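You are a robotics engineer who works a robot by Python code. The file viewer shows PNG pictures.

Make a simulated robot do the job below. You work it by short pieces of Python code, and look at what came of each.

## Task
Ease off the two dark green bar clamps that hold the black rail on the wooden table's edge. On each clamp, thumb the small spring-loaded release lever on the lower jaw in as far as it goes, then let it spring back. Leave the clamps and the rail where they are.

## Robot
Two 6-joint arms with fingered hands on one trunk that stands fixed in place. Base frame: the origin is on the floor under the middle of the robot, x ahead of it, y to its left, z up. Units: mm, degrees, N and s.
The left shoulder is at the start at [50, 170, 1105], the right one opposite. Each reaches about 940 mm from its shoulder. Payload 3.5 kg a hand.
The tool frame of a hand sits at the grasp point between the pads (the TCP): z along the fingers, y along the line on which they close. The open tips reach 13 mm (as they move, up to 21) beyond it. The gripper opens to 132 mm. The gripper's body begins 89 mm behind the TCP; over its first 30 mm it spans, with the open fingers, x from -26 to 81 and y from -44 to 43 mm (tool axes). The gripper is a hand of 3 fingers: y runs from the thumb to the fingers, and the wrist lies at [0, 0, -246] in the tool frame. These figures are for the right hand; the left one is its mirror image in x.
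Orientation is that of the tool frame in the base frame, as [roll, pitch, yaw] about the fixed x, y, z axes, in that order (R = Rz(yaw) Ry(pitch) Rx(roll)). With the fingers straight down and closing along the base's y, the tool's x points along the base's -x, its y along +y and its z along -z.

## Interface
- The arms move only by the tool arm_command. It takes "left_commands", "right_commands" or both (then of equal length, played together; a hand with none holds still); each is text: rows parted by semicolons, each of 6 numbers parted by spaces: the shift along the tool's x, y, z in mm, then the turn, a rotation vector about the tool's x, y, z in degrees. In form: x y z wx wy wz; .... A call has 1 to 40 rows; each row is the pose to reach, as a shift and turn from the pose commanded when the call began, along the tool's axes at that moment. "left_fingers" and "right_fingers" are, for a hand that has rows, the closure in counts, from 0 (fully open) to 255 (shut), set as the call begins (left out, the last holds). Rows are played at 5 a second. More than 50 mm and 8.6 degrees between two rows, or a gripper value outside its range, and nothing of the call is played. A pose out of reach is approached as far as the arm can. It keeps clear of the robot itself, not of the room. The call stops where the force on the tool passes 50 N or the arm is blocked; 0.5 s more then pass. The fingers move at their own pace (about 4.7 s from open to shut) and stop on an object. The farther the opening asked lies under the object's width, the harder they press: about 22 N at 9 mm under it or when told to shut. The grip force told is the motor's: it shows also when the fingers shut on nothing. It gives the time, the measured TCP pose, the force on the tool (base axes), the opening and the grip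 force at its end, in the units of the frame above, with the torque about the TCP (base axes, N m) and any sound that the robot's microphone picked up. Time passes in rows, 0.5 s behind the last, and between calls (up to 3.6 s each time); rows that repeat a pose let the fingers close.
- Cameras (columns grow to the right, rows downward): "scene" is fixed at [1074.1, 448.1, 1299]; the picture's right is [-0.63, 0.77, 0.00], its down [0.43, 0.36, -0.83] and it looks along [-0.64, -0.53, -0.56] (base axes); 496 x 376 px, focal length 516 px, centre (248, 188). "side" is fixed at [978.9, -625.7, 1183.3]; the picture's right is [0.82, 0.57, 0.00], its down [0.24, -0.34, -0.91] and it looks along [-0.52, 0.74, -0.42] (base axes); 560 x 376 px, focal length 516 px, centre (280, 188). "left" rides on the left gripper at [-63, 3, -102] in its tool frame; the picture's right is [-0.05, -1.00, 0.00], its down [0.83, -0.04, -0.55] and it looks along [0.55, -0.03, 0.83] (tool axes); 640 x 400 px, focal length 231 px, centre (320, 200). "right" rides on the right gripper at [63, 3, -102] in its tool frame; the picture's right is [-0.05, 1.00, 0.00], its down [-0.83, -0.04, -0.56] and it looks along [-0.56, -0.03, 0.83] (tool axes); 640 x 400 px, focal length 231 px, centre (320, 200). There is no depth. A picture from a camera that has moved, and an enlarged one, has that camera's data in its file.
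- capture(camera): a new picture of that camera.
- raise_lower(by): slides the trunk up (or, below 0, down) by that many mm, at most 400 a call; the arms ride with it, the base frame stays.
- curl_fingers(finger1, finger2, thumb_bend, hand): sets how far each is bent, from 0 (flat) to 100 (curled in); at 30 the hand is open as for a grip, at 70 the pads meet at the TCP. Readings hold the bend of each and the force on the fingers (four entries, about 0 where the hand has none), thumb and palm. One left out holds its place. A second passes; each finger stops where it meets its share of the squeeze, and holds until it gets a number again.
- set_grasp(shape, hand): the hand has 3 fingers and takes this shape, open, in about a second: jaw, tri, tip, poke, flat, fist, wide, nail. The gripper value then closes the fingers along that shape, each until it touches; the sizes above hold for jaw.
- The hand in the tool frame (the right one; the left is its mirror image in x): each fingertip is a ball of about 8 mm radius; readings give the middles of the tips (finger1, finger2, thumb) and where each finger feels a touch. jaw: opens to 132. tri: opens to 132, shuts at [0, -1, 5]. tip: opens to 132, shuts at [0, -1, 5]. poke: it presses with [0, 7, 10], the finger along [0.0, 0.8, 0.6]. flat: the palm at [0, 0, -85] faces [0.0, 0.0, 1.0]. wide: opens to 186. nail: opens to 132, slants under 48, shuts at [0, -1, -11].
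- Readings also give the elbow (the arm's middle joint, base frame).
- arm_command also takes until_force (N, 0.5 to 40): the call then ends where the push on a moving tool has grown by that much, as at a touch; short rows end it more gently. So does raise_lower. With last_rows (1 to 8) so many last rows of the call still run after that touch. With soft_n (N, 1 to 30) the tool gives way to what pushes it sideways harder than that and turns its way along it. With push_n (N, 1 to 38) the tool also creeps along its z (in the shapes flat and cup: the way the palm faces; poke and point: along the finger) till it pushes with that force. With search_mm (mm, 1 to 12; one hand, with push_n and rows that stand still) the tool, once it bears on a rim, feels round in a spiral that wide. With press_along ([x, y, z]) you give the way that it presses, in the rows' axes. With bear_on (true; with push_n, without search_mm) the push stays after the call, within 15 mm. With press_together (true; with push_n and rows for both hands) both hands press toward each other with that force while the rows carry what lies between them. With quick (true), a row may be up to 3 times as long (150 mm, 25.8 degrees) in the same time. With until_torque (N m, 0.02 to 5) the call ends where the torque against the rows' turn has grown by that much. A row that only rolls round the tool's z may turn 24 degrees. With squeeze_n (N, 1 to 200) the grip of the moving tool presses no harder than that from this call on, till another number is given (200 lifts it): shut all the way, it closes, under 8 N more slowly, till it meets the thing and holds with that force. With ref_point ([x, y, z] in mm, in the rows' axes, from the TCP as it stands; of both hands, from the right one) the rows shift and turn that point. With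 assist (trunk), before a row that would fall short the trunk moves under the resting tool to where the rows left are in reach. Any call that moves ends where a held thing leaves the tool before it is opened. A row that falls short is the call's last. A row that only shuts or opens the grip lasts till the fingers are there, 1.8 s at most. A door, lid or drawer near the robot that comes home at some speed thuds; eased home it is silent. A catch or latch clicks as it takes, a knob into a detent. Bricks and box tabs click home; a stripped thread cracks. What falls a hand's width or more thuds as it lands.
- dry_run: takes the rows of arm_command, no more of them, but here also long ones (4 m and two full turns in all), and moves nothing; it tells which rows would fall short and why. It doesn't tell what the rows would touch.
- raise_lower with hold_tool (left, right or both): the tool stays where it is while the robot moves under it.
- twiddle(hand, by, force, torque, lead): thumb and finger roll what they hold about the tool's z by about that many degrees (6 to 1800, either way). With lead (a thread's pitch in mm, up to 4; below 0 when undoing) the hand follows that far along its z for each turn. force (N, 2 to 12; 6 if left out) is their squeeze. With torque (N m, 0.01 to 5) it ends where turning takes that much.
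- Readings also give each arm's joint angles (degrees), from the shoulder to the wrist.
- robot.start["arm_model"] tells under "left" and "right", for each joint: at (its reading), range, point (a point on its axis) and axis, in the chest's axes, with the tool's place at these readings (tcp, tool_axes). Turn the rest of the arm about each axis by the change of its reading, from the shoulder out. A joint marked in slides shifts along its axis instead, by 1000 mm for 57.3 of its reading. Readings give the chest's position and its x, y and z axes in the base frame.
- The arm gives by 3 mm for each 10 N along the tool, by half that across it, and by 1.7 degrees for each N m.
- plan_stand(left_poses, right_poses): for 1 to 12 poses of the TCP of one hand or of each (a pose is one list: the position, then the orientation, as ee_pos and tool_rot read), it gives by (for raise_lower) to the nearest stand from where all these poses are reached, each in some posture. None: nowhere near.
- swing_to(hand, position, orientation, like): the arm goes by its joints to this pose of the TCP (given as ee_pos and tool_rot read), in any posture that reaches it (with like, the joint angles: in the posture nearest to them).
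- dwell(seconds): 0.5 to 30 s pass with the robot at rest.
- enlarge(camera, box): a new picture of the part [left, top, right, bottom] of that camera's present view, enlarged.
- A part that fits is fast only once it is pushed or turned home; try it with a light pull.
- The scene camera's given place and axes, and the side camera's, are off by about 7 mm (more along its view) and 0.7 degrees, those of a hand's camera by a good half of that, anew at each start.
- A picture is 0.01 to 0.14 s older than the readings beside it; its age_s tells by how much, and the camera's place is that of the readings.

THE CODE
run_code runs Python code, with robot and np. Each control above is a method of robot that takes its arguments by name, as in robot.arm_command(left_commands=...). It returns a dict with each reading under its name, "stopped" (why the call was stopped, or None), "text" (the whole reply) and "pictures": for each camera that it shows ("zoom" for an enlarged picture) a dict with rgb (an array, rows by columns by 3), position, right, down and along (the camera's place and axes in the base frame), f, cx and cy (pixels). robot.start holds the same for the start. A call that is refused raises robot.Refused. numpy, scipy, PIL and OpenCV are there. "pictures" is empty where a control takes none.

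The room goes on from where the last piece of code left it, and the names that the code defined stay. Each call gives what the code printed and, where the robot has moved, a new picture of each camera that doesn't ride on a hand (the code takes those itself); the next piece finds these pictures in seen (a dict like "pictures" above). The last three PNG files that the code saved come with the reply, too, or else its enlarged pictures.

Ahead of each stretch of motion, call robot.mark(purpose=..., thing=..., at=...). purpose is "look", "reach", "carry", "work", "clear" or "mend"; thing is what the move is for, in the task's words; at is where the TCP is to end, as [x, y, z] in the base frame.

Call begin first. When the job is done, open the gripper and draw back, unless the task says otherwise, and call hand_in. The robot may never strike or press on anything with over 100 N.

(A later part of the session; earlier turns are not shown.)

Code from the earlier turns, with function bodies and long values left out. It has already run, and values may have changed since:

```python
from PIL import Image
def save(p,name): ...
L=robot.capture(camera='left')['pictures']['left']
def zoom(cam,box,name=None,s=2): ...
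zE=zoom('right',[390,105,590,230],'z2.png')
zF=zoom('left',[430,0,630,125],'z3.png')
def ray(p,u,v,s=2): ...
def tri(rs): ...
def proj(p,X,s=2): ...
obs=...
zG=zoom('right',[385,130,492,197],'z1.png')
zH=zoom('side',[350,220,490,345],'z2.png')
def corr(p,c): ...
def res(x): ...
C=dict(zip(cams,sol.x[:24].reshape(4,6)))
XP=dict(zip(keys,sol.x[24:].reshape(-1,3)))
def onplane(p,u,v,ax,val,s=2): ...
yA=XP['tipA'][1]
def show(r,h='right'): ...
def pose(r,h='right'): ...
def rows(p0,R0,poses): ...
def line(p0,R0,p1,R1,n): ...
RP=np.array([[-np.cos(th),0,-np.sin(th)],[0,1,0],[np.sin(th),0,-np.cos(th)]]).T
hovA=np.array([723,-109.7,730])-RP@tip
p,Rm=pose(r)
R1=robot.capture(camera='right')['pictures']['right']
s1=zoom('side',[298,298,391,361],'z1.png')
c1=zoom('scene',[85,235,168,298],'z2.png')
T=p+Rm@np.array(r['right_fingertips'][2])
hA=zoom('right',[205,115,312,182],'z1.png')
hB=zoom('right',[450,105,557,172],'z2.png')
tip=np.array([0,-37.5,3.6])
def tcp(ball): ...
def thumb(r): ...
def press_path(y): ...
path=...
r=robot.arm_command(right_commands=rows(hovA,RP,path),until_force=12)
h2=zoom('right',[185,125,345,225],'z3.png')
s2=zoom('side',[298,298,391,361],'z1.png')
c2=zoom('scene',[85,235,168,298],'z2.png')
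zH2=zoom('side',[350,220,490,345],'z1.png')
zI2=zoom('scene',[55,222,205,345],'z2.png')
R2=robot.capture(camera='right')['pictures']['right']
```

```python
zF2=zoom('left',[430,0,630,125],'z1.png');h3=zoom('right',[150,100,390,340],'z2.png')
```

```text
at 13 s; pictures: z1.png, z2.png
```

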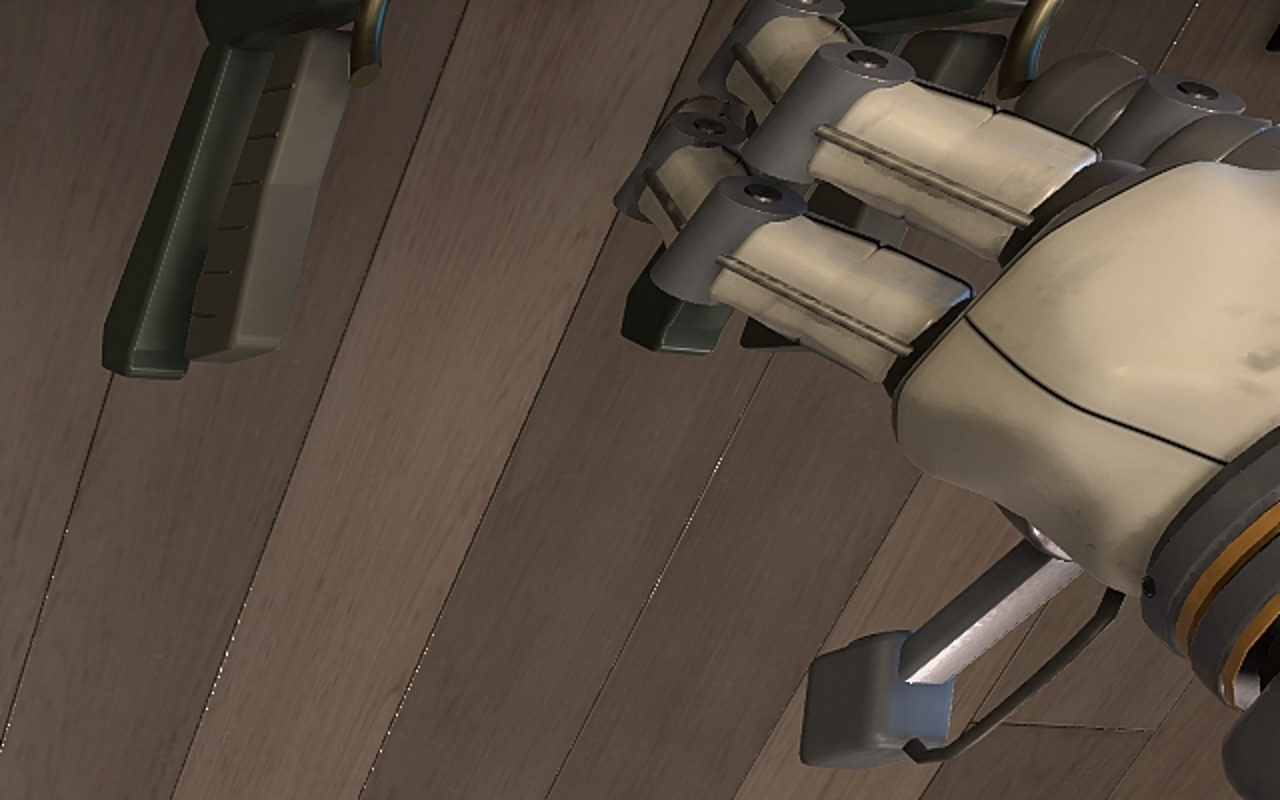

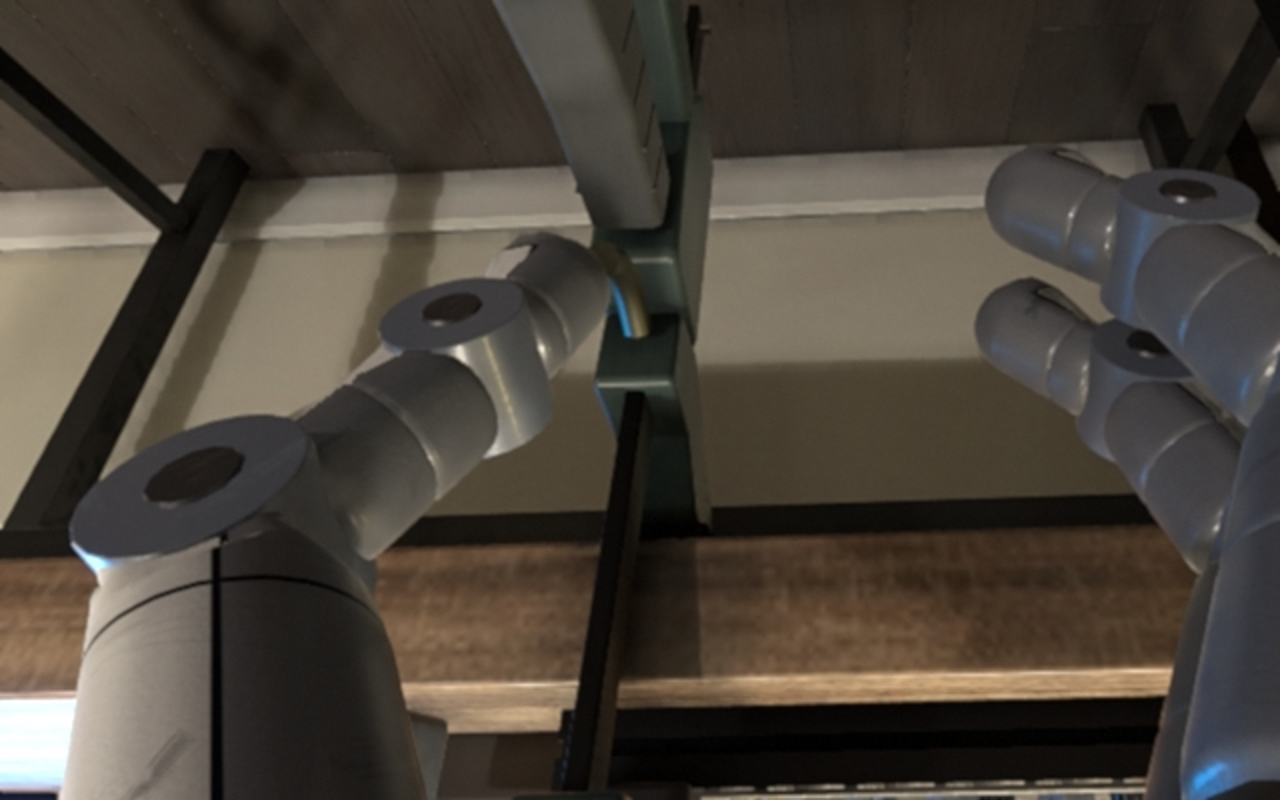

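```python
def T3(o): return tri([ray(corr(pp,C[c]) if c else pp,u,v) for c,pp,u,v in o])
old={'jr':XP['jawA_r'],'jl':XP['jawA_l'],'tr':XP['trigA_r'],'tl':XP['trigA_l'],'hl':XP['hA_l'],'tip':XP['tipA']}
new={}
for k,o in {'jr':[('scene',zI2,337,60),('side',zH2,222,395)],'jl':[('scene',zI2,372,84),('side',zH2,250,361)],
 'tr':[('scene',c2,730,367),('side',s2,250,455),(None,R2,436,155)],'tl':[('scene',c2,788,401),('side',s2,303,404),(None,R2,494,153)],
 'hl':[('side',s2,278,675),(None,R2,525,38),('left',zF2,660,349)],
 'tip':[('scene',c2,475,508),(None,h2,591,409)]}.items():
    new[k],e=T3(o);print(k,old[k],new[k],np.abs(e).max())
# holes on side face
ho=[onplane(corr(zH,C['side']),*uv,1,-118.7) for uv in[(341,451),(398,489),(445,530)]]
hn=[onplane(corr(zH2,C['side']),*uv,1,-118.7) for uv in[(317,451),(375,483),(425,520)]]
def fit2(a,b):
    a=np.array(a)[:,[0,2]];b=np.array(b)[:,[0,2]];ca,cb=a.mean(0),b.mean(0)
    za=(a-ca)@[1,1j];zb=(b-cb)@[1,1j];an=np.angle((zb*za.conj()).sum())
    return np.degrees(an),lambda P:(lambda z:np.array([z.real,z.imag])+ca)(((np.array(P)[[0,2]]-cb)@[1,1j])*np.exp(-1j*an))
a,inv=fit2(ho+[old['jr'],old['jl']],hn+[new['jr'],new['jl']]);print('upper',a)
for k in new:print(k,inv(new[k])-old[k][[0,2]])
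a,inv=fit2(ho+[old[k] for k in('jr','jl','tr','tl','hl')],hn+[new[k] for k in('jr','jl','tr','tl','hl')]);print('all',a)
for k in new:print(k,inv(new[k])-old[k][[0,2]])
for nm,u1,u2 in[('root',(742,573),(668,609)),('jawtop',(745,720),(660,720)),('bodytop',(740,315),(670,425)),('trig',(690,205),(640,347)),('tip',(617,292),(591,409))]:
    A_=onplane(hA,*u1,1,-109.6);B_=onplane(h2,*u2,1,new['tip'][1]);print(nm,A_,B_,inv(B_))
```

```text
jr [ 747.05 -116.79  797.94] [ 741.7 -115.5  792.8] 0.0
jl [ 747.1  -102.4   798.02] [ 741.5 -101.2  792.9] 0.4
tr [ 668.45 -116.16  693.62] [ 676.2 -112.1  676.1] 1.2
tl [ 668.3  -103.78  693.58] [ 676.1 -100.2  676.2] 1.0
hl [ 660.08 -102.17  648.3 ] [673.4 -98.6 630.5] 1.3
tip [ 719.61 -109.72  700.01] [ 726.  -106.8  688.6] 0.3
upper 6.665659900500524
jr [ 0.33 -0.1 ]
jl [ 0.09 -0.05]
tr [ 0.32 -4.08]
tl [ 0.38 -3.93]
hl [ 0.62 -3.73]
tip [ 0.08 -3.84]
all 7.6831712758086805
jr [1.04 1.06]
jl [0.81 1.11]
tr [-0.87 -1.51]
tl [-0.81 -1.36]
hl [-1.37 -1.01]
tip [-1.01 -2.18]
root [ 745.75 -109.6   697.31] [ 750.47 -106.8   689.74] [743.   695.69]
jawtop [ 749.65 -109.6   705.41] [ 751.74 -106.8   699.1 ] [745.52 704.8 ]
bodytop [ 739.39 -109.6   682.32] [ 745.16 -106.8   675.35] [735.82 682.15]
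trig [ 728.6  -109.6   684.57] [ 735.31 -106.8   675.18] [726.04 683.3 ]
tip [ 720.34 -109.6   700.01] [ 726.93 -106.8   687.53] [719.38 696.65]
at 13 s; pictures: none, as the robot has not moved
```

```python
cmd=tcp([724.5,-109.5,696])
def go(balls,**kw):
    global cmd,r
    path=[(tcp(b),RP) for b in balls]
    r=robot.arm_command(right_commands=rows(cmd,RP,path),**kw)
    cmd=path[-1][0] if r['stopped'] is None else pose(r)[0]
    print('t',r['clock'],'stopped',r['stopped'],'| cmd',cmd,'tcp',r['right_ee_pos'],r['right_tool_rot'],'thumb',thumb(r),r['right_fingertips'][2])
    print('  F',r['right_ft_force'],r.get('right_mean force'),r['right_finger forces'],r.get('right_touch'),[ (k,r[k]) for k in r if 'sound' in k or 'hear' in k or 'micro' in k])
robot.mark(purpose='mend',thing='release lever of the right-hand bar clamp',at=tcp([730,-106.5,701]).round(1).tolist())
go([[725.5,-109,699.5],[728,-107.5,701],[730,-106.5,701]])
h4=zoom('right',[185,125,345,225],'z3.png');s4=zoom('side',[298,313,391,376],'z1.png');c4=zoom('scene',[85,235,168,298],'z2.png')
```

```text
t 14.2 stopped None | cmd [728.48 -69.   704.26] tcp [728.9, -69.4, 703.3] [-180.0, 24.9, 180.0] thumb [ 730.47 -106.9   698.96] [0.4, -37.5, 4.6]
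  F [-0.2, -0.7, -0.4] None [0.1, 0.1, 0.0, 0.0, 0.1, 0.0] None []
at 14 s; pictures: scene, side, z3.png, z1.png, z2.png
```

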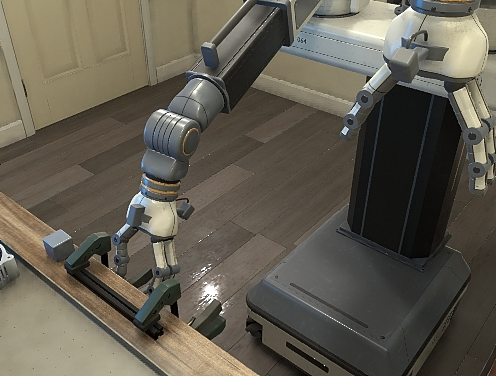

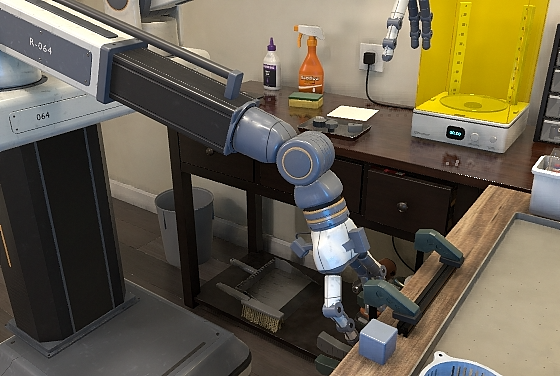

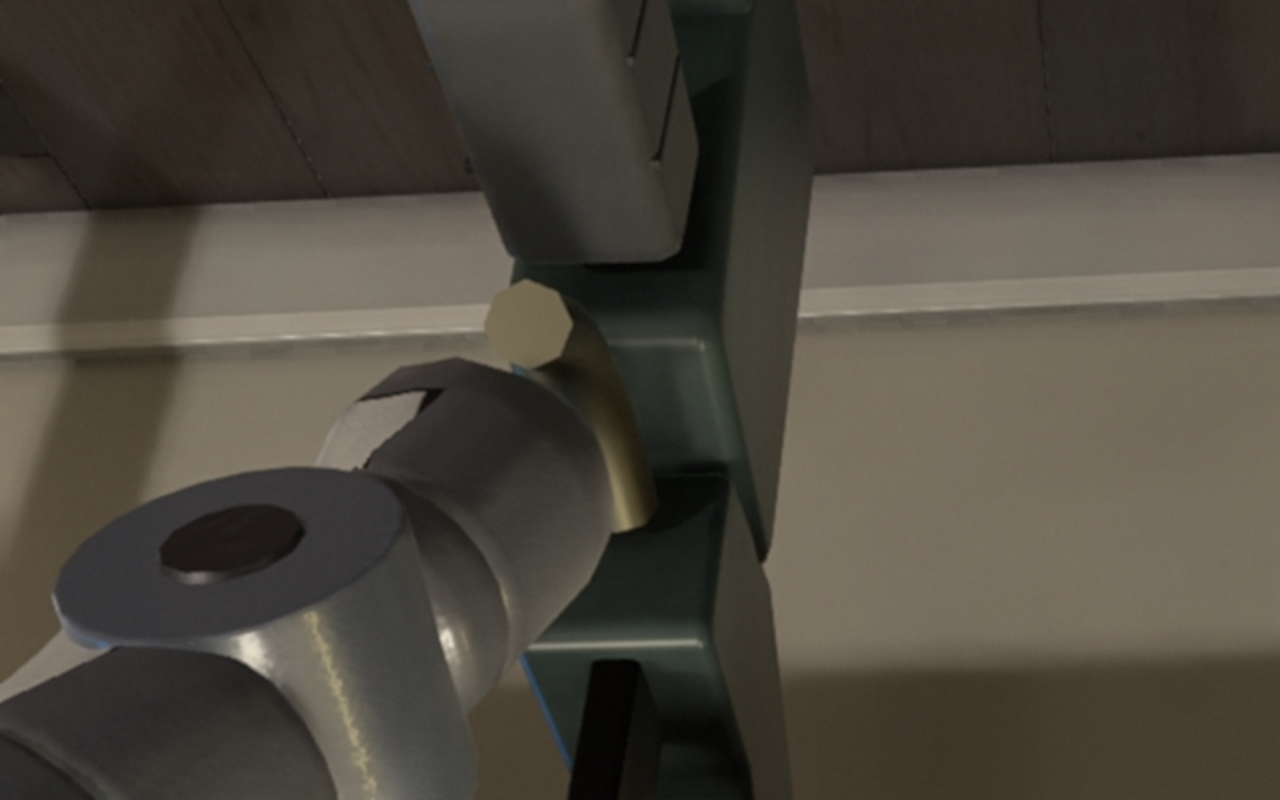

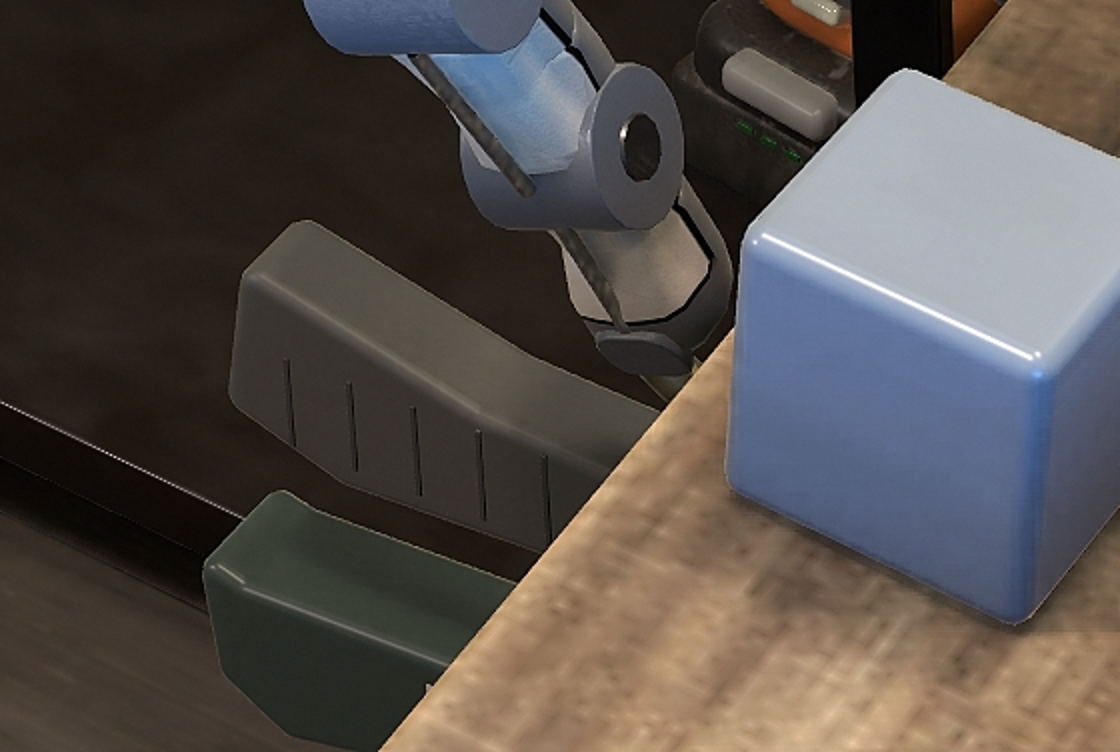

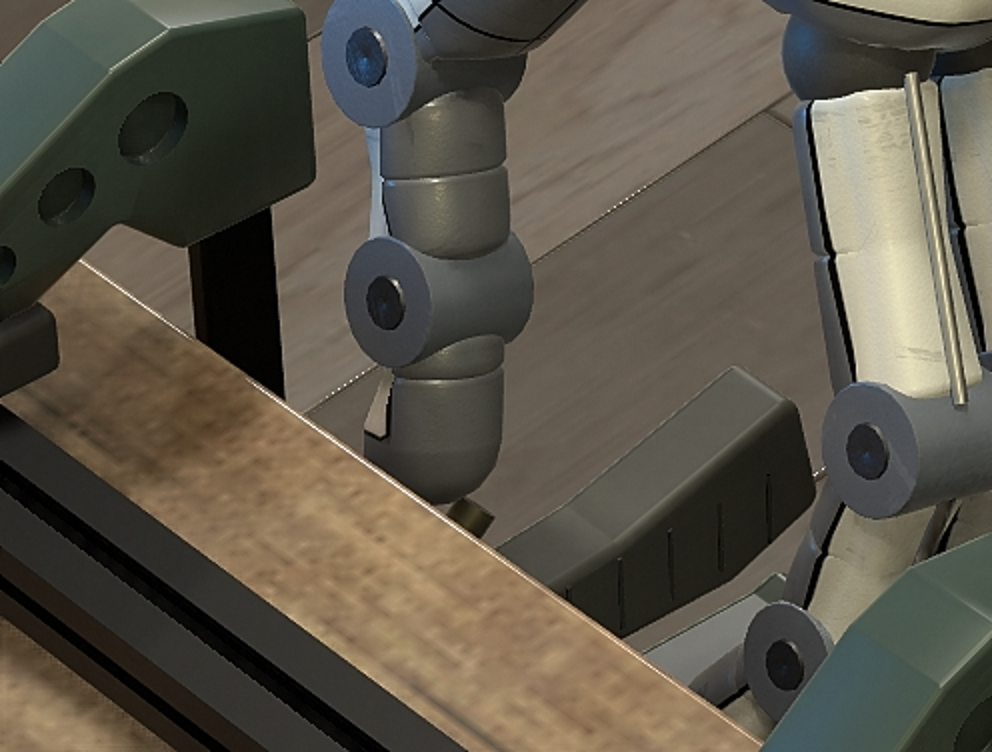

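```python
t4,e=T3([('scene',c4,477,506),(None,h4,528,324)]);print('lever tip',t4,e)
T=thumb(r);print('proj thumb',proj(h4,T),'ball seen',onplane(h4,492,478,0,T[0]))
print('root',onplane(h4,622,530,1,t4[1]),'bar',onplane(h4,615,660,1,t4[1]))
print('ball tri',T3([('scene',c4,432,437),(None,h4,492,478),('side',s4,662,290)]))
```

```text
lever tip [ 725.6 -108.   689.1] [array([-0.1,  0.6, -0.5]), array([ 0.1, -0.6,  0.5])]
proj thumb [555.76 476.54] ball seen [ 730.47 -111.27  698.85]
root [ 748.56 -108.    691.32] bar [ 750.84 -108.    701.67]
ball tri (array([ 728.8, -111.1,  700.3]), [array([-0.8, -0.4,  0.8]), array([ 0.1,  0.6, -0.2]), array([ 0.8, -0.2, -0.6])])
at 14 s; pictures: none, as the robot has not moved
```

```python
robot.mark(purpose='work',thing='release lever of the right-hand bar clamp',at=tcp([731.3,-103.8,693.5]).round(1).tolist())
go([[730.5,-104.2,700.8],[730.8,-103.8,699],[731,-103.8,697],[731.2,-103.8,695],[731.3,-103.8,693.5]],until_force=12)
h5=zoom('right',[185,125,345,225],'z3.png');s5=zoom('side',[298,270,438,376],'z1.png');c5=zoom('scene',[85,235,168,298],'z2.png')
```

```text
t 15.6 stopped None | cmd [729.78 -66.3  696.76] tcp [730.1, -67.5, 699.3] [-179.8, 25.1, -179.9] thumb [ 731.95 -105.91  696.2 ] [-0.3, -38.4, 3.7]
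  F [0.0, -0.4, 3.7] None [0.0, 0.0, 0.1, 0.0, 3.0, 0.0] [None, None, [5.2, -39.0, 9.3]] []
at 16 s; pictures: scene, side, z3.png, z1.png, z2.png
```

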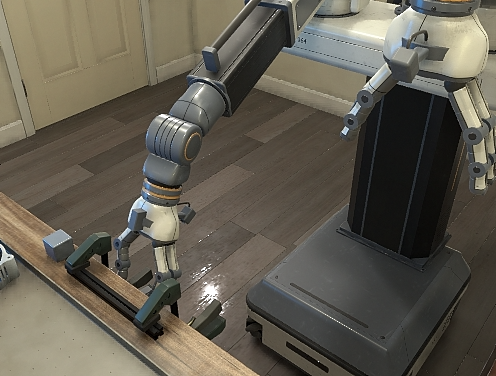

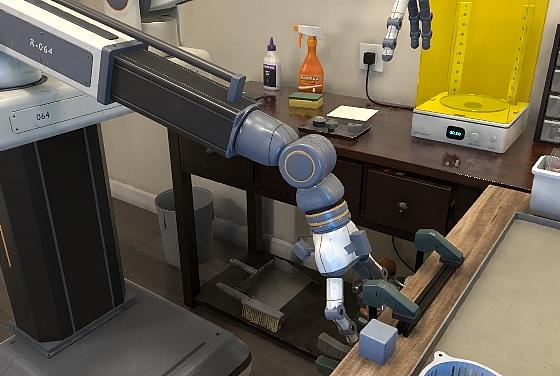

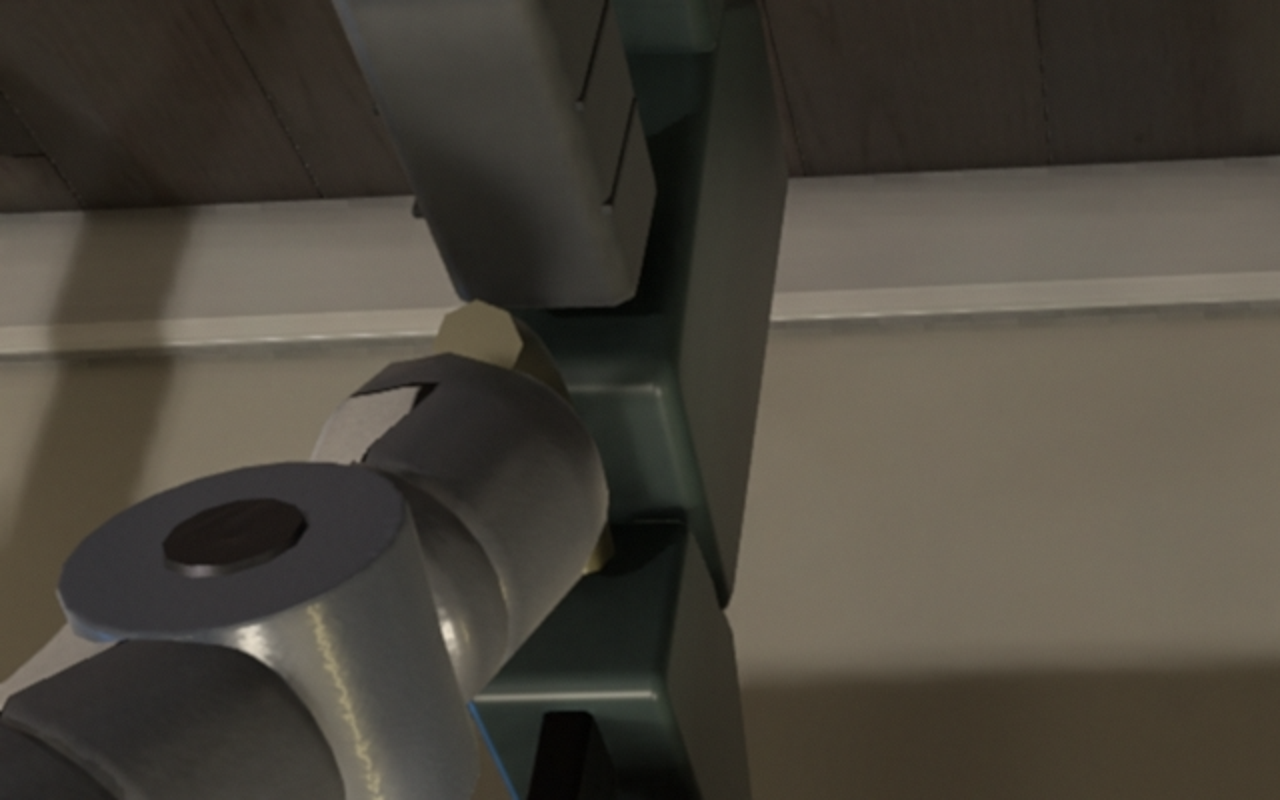

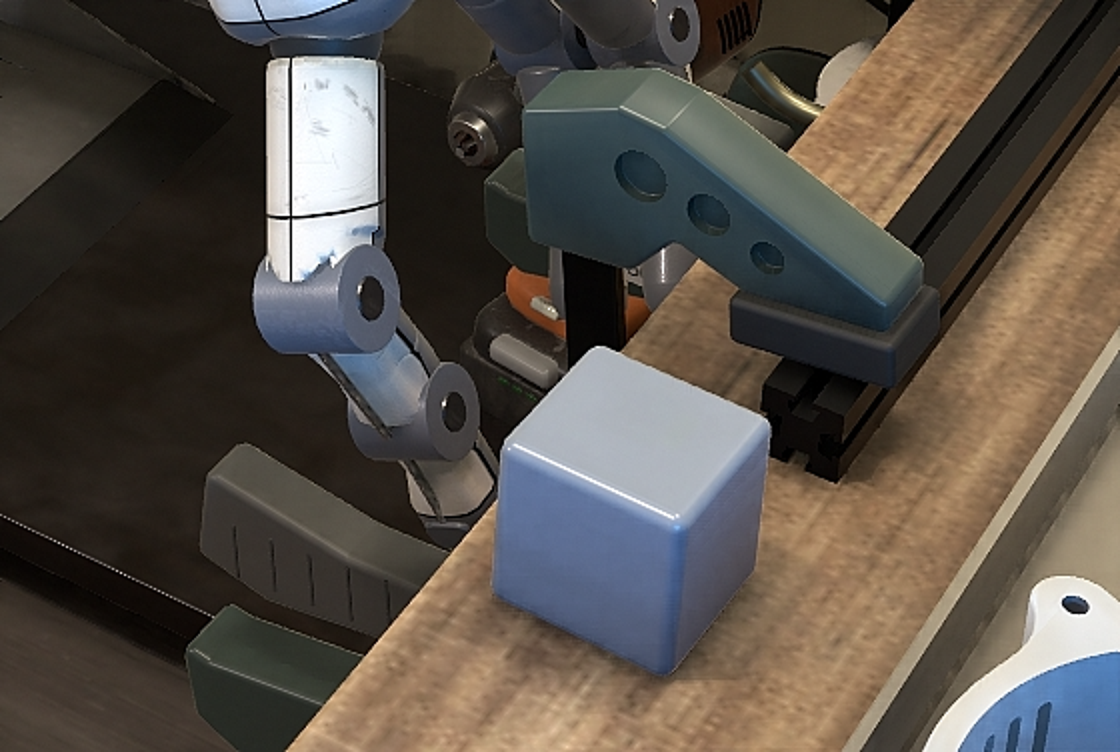

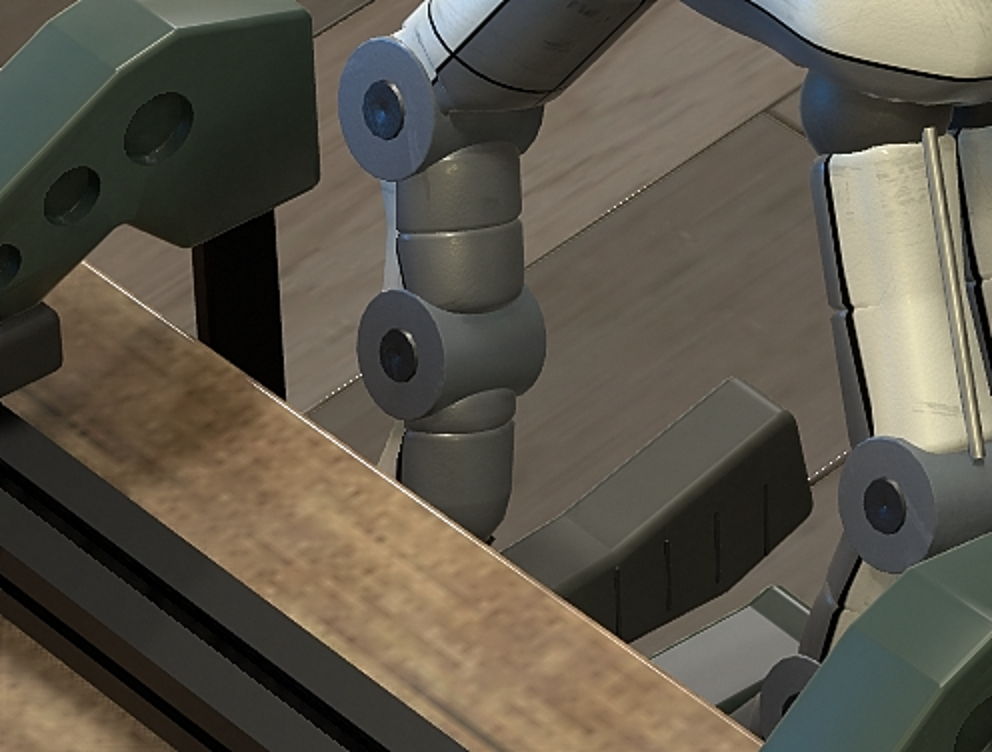

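```python
robot.mark(purpose='work',thing='release lever of the right-hand bar clamp',at=tcp([731.6,-103.5,687]).round(1).tolist())
go([[731.4,-103.7,692],[731.5,-103.6,690.3],[731.6,-103.5,688.6],[731.6,-103.5,687]],until_force=9)
h6=zoom('right',[185,125,345,225],'z3.png');s6=zoom('side',[298,270,438,376],'z1.png');c6=zoom('scene',[85,235,168,298],'z2.png')
```

```text
t 16.8 stopped None | cmd [730.08 -66.   690.26] tcp [731.3, -65.3, 691.8] [-179.8, 25.1, -179.8] thumb [ 733.22 -103.71  688.7 ] [-0.3, -38.4, 3.7]
  F [1.3, -0.7, 3.5] None [0.0, 0.0, 0.0, 0.0, 2.7, 0.0] [None, None, [2.9, -38.1, 10.4]] []
at 17 s; pictures: scene, side, z3.png, z1.png, z2.png
```

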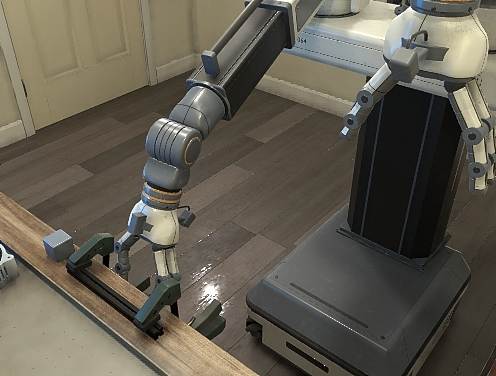

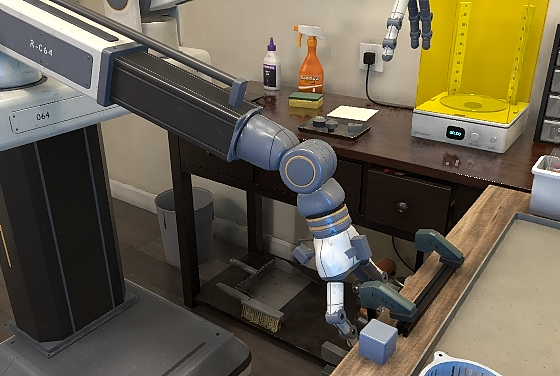

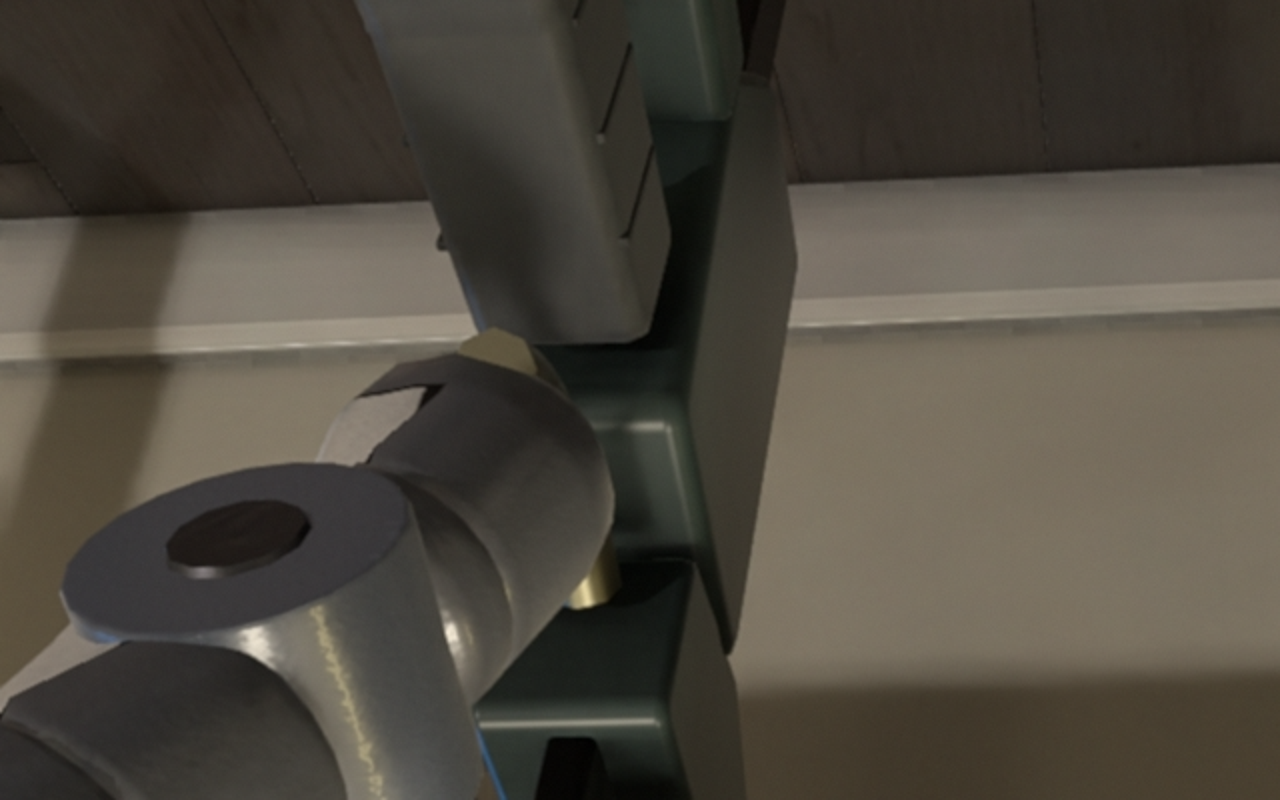

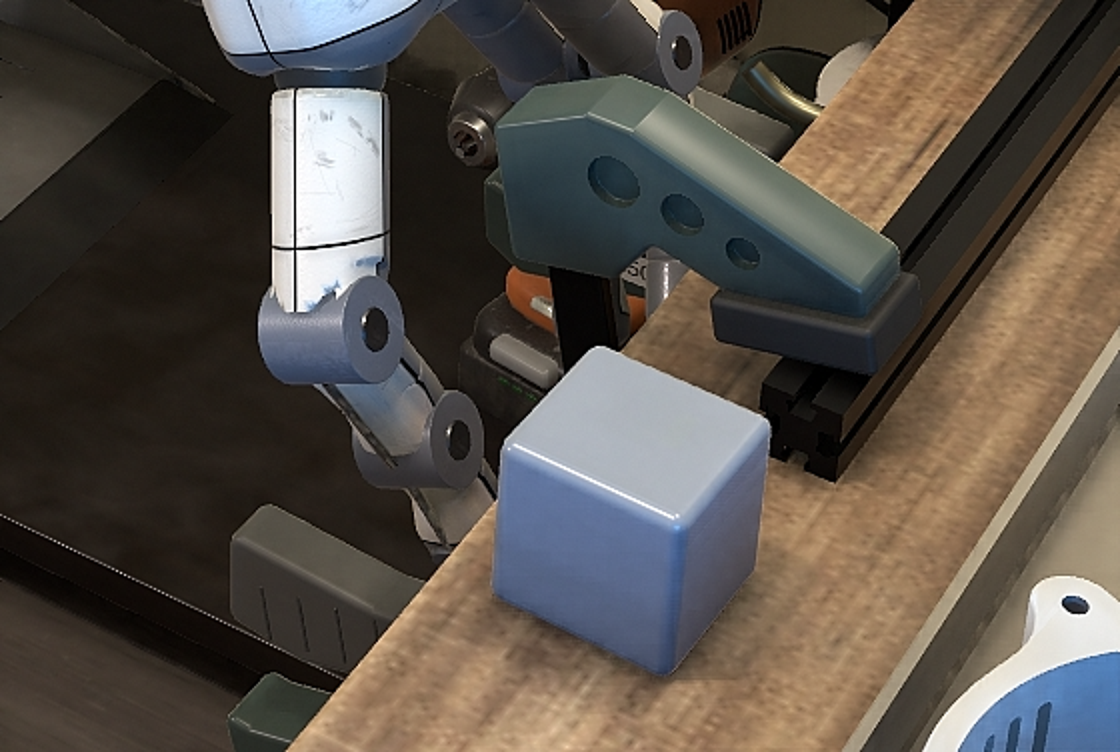

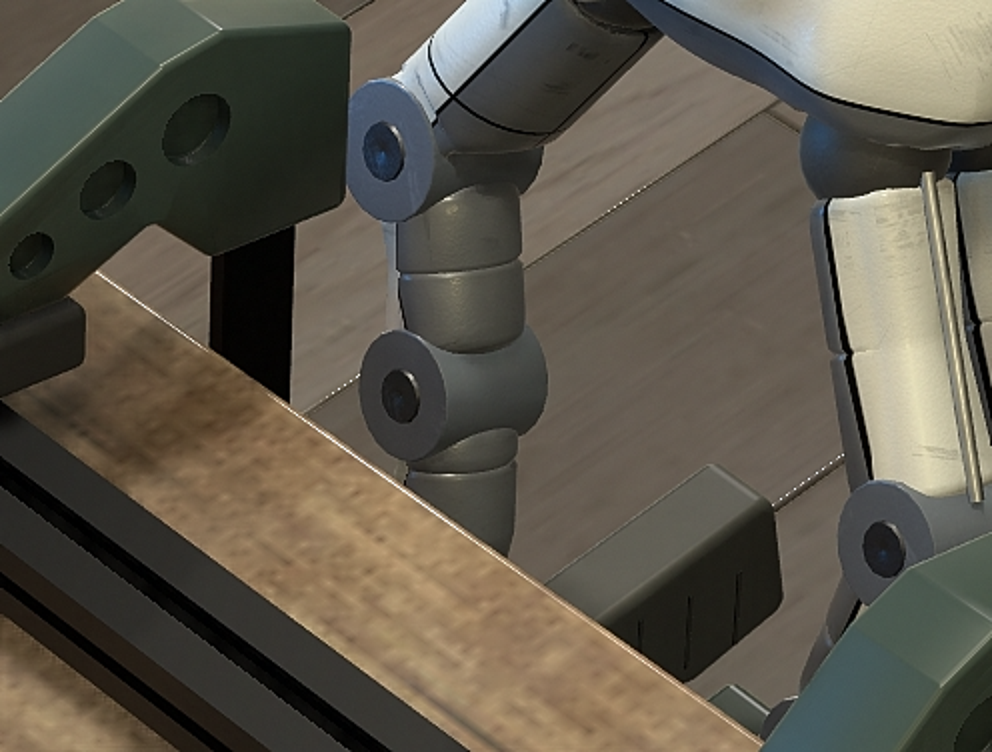

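```python
def state(o,holes,sp):
    new={}
    for k,oo in o.items():
        new[k],e=T3(oo);print(k,new[k],np.abs(e).max())
    hn=[onplane(corr(sp,C['side']),*uv,1,-118.2) for uv in holes]
    a,inv=fit2(ho+[old['jr'],old['jl']],hn+[new['jr'],new['jl']]);print('upper tilt',a)
    for k in new:print(' ',k,inv(new[k])-old[k][[0,2]])
    print(' rail edge in clamp frame',inv([798,0,762]))
    return new,inv
zH3=zoom('side',[350,220,490,345],'z1.png');zI3=zoom('scene',[55,222,205,345],'z2.png');h7=zoom('right',[130,30,420,360],'z3.png')
```

```text
at 17 s; pictures: z1.png, z2.png, z3.png
```

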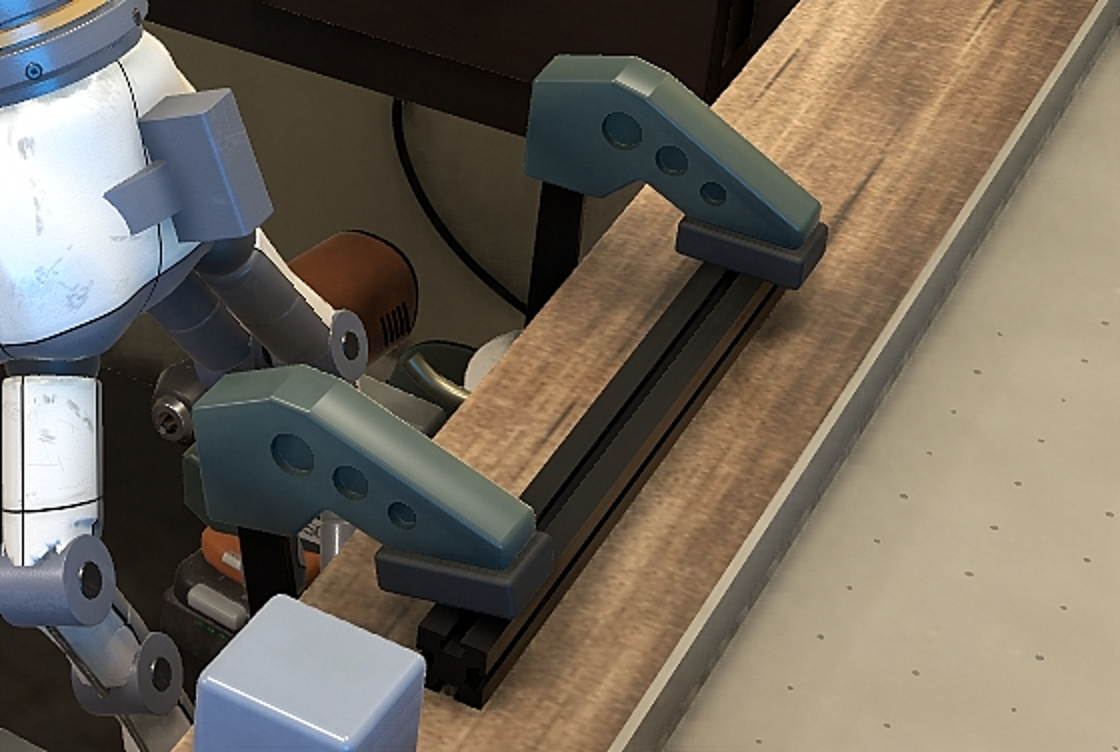

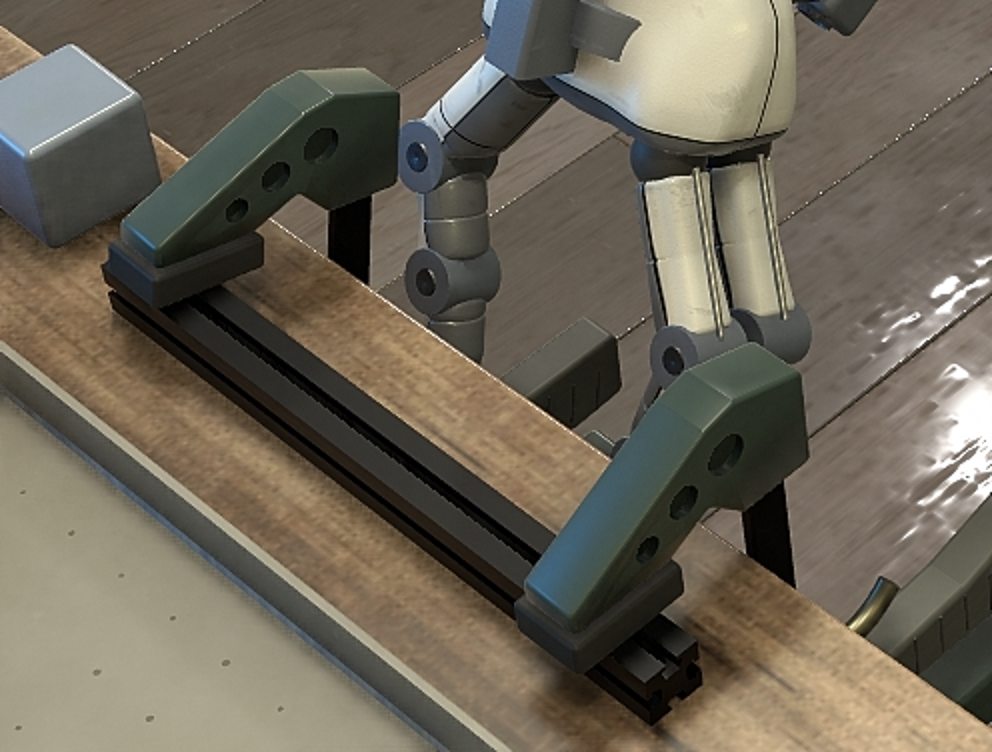

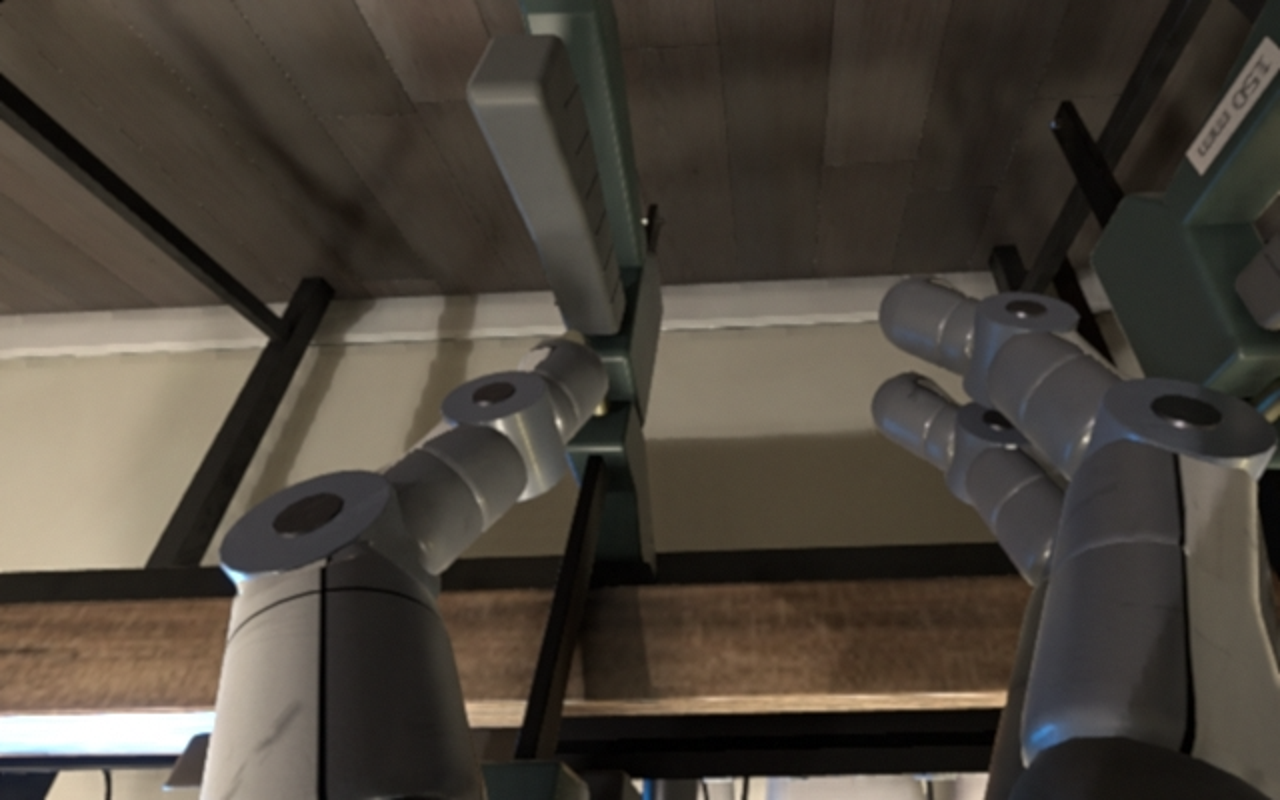

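```python
new3,inv3=state({'jr':[('scene',zI3,363,68),('side',zH3,197,406)],'jl':[('scene',zI3,397,93),('side',zH3,226,372)],
 'tr':[('scene',c6,712,464),('side',s6,235,537),(None,h7,474,92)],'tl':[('scene',c6,769,498),('side',s6,270,504),(None,h7,540,90)],
 'hl':[('side',s6,273,673),('scene',zI3,624,446)],'hr':[('side',s6,233,717),('scene',c6,731,684)]} if old.setdefault('hr',XP['hA_r']) is not None else None,[(293,453),(350,482),(401,515)],zH3)
for nm,uv in[('root',(588,608)),('jawtop',(570,721)),('bodytop',(600,427)),('trig',(570,343)),('tip',(497,369))]:
    B_=onplane(h6,*uv,1,-106.5);print(nm,B_,inv3(B_))
print('rail', T3([('side',zH3,418,627),('scene',zI3,150,240)]), onplane(corr(zI3,C['scene']),103,270,1,-133),onplane(corr(zH3,C['side']),488,657,1,-133),onplane(corr(zH3,C['side']),418,627,1,-133),onplane(corr(zH3,C['side']),482,709,1,-133))
```

```text
jr [ 735.6 -114.5  786.9] 0.0
jl [ 735.6 -100.1  787. ] 0.5
tr [ 682.5 -112.1  661.6] 0.6
tl [ 682.7 -100.   662.1] 0.6
hl [ 684.9 -100.6  618. ] 0.7
hr [ 683.9 -114.4  615.6] 0.2
upper tilt 11.888925395696171
  jr [ 0.12 -0.17]
  jl [ 0.09 -0.15]
  tr [ 0.95 -7.52]
  tl [ 1.4  -7.03]
  hl [ 2.69 -5.36]
  hr [ 1.16 -7.23]
 rail edge in clamp frame [803.11 760.55]
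root [ 753.66 -106.5   684.24] [743.69 693.59]
jawtop [ 753.26 -106.5   694.39] [745.39 703.61]
bodytop [ 750.43 -106.5   669.06] [737.41 679.4 ]
trig [ 741.29 -106.5   667.8 ] [728.2  680.06]
tip [ 729.17 -106.5   679.92] [718.84 694.41]
rail (array([ 795.2, -127.2,  763.4]), [array([-0.6,  0. ,  0.3]), array([ 0.6, -0. , -0.3])]) [ 806.77 -133.    757.47] [ 811.78 -133.    768.17] [ 796.68 -133.    768.56] [ 811.86 -133.    754.96]
at 17 s; pictures: none, as the robot has not moved
```

```python
g=corr(zG,C['right']);e_=corr(zE,C['right']);f_=corr(zF,C['left'])
for hw in (9,11):
    print('hw',hw)
    print(' right cam',[onplane(g,*uv,1,yA-hw)[[0,2]] for uv in [(455,435),(385,318),(358,305),(325,318),(310,440),(425,585),(390,0)]],[onplane(e_,*uv,1,yA-hw)[[0,2]] for uv in[(180,135),(192,100),(212,106)]])
    print(' left cam',[onplane(f_,*uv,1,yA+hw)[[0,2]] for uv in [(1008,42),(852,88),(820,86),(797,48),(815,0),(655,358),(651,398),(696,406)]])
    print(' B R2',[onplane(R2,*uv,1,50-hw)[[0,2]] for uv in [(1062,345),(1000,243),(982,218),(952,222),(928,272),(970,368),(1100,0)]])
print(onplane(hB,402,295,0,737),onplane(hB,680,240,0,735))
sc=robot.capture(camera='scene')['pictures']['scene'];sd=robot.capture(camera='side')['pictures']['side']
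print('dark table edge',[onplane(corr(L,C['left']),*uv,2,750,1) for uv in[(207,0),(268,350)]],[onplane(corr(sd,C['side']),*uv,2,750,1) for uv in[(162,110),(490,183)]])
Image.fromarray(robot.capture(camera='right')['pictures']['right']['rgb']).resize((1280,800),Image.BICUBIC).save('z3.png');zoom('side',[250,90,450,376],'z1.png');zoom('scene',[80,100,240,300],'z2.png');0
```

```text
hw 9
 right cam [array([734.4 , 687.65]), array([729.14, 652.08]), array([731.92, 639.79]), array([740.12, 626.29]), array([763.  , 629.58]), array([761.68, 688.43]), array([681.06, 629.41])] [array([673.41, 628.66]), array([661.51, 632.94]), array([659.2 , 648.39])]
 left cam [array([734.38, 687.05]), array([729.43, 649.83]), array([730.74, 639.48]), array([739.7 , 625.99]), array([749.45, 624.44]), array([670.98, 627.66]), array([661.43, 633.13]), array([660.42, 650.25])]
 B R2 [array([729.12, 691.21]), array([728.8 , 651.08]), array([729.53, 638.05]), array([740.13, 626.34]), array([760.69, 630.  ]), array([762.32, 675.35]), array([675.14, 629.32])]
hw 11
 right cam [array([732.23, 691.99]), array([727.04, 656.8 ]), array([729.78, 644.64]), array([737.89, 631.28]), array([760.53, 634.54]), array([759.23, 692.77]), array([679.46, 634.37])] [array([671.89, 633.63]), array([660.12, 637.87]), array([657.83, 653.15])]
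 left cam [array([734.05, 689.31]), array([729.12, 652.27]), array([730.43, 641.98]), array([739.34, 628.56]), array([749.04, 627.01]), array([670.97, 630.21]), array([661.46, 635.67]), array([660.47, 652.69])]
 B R2 [array([727.22, 692.58]), array([726.91, 653.18]), array([727.63, 640.39]), array([738.03, 628.89]), array([758.23, 632.49]), array([759.82, 677.01]), array([674.23, 631.82])]
[737.    42.93 684.69] [735.    57.98 683.55]
dark table edge [array([708.76, 429.93, 750.  ]), array([-213.51,  426.18,  750.  ])] [array([-196.91,  399.84,  750.  ]), array([762.63, 410.18, 750.  ])]
at 17 s; pictures: z3.png, z1.png, z2.png
```

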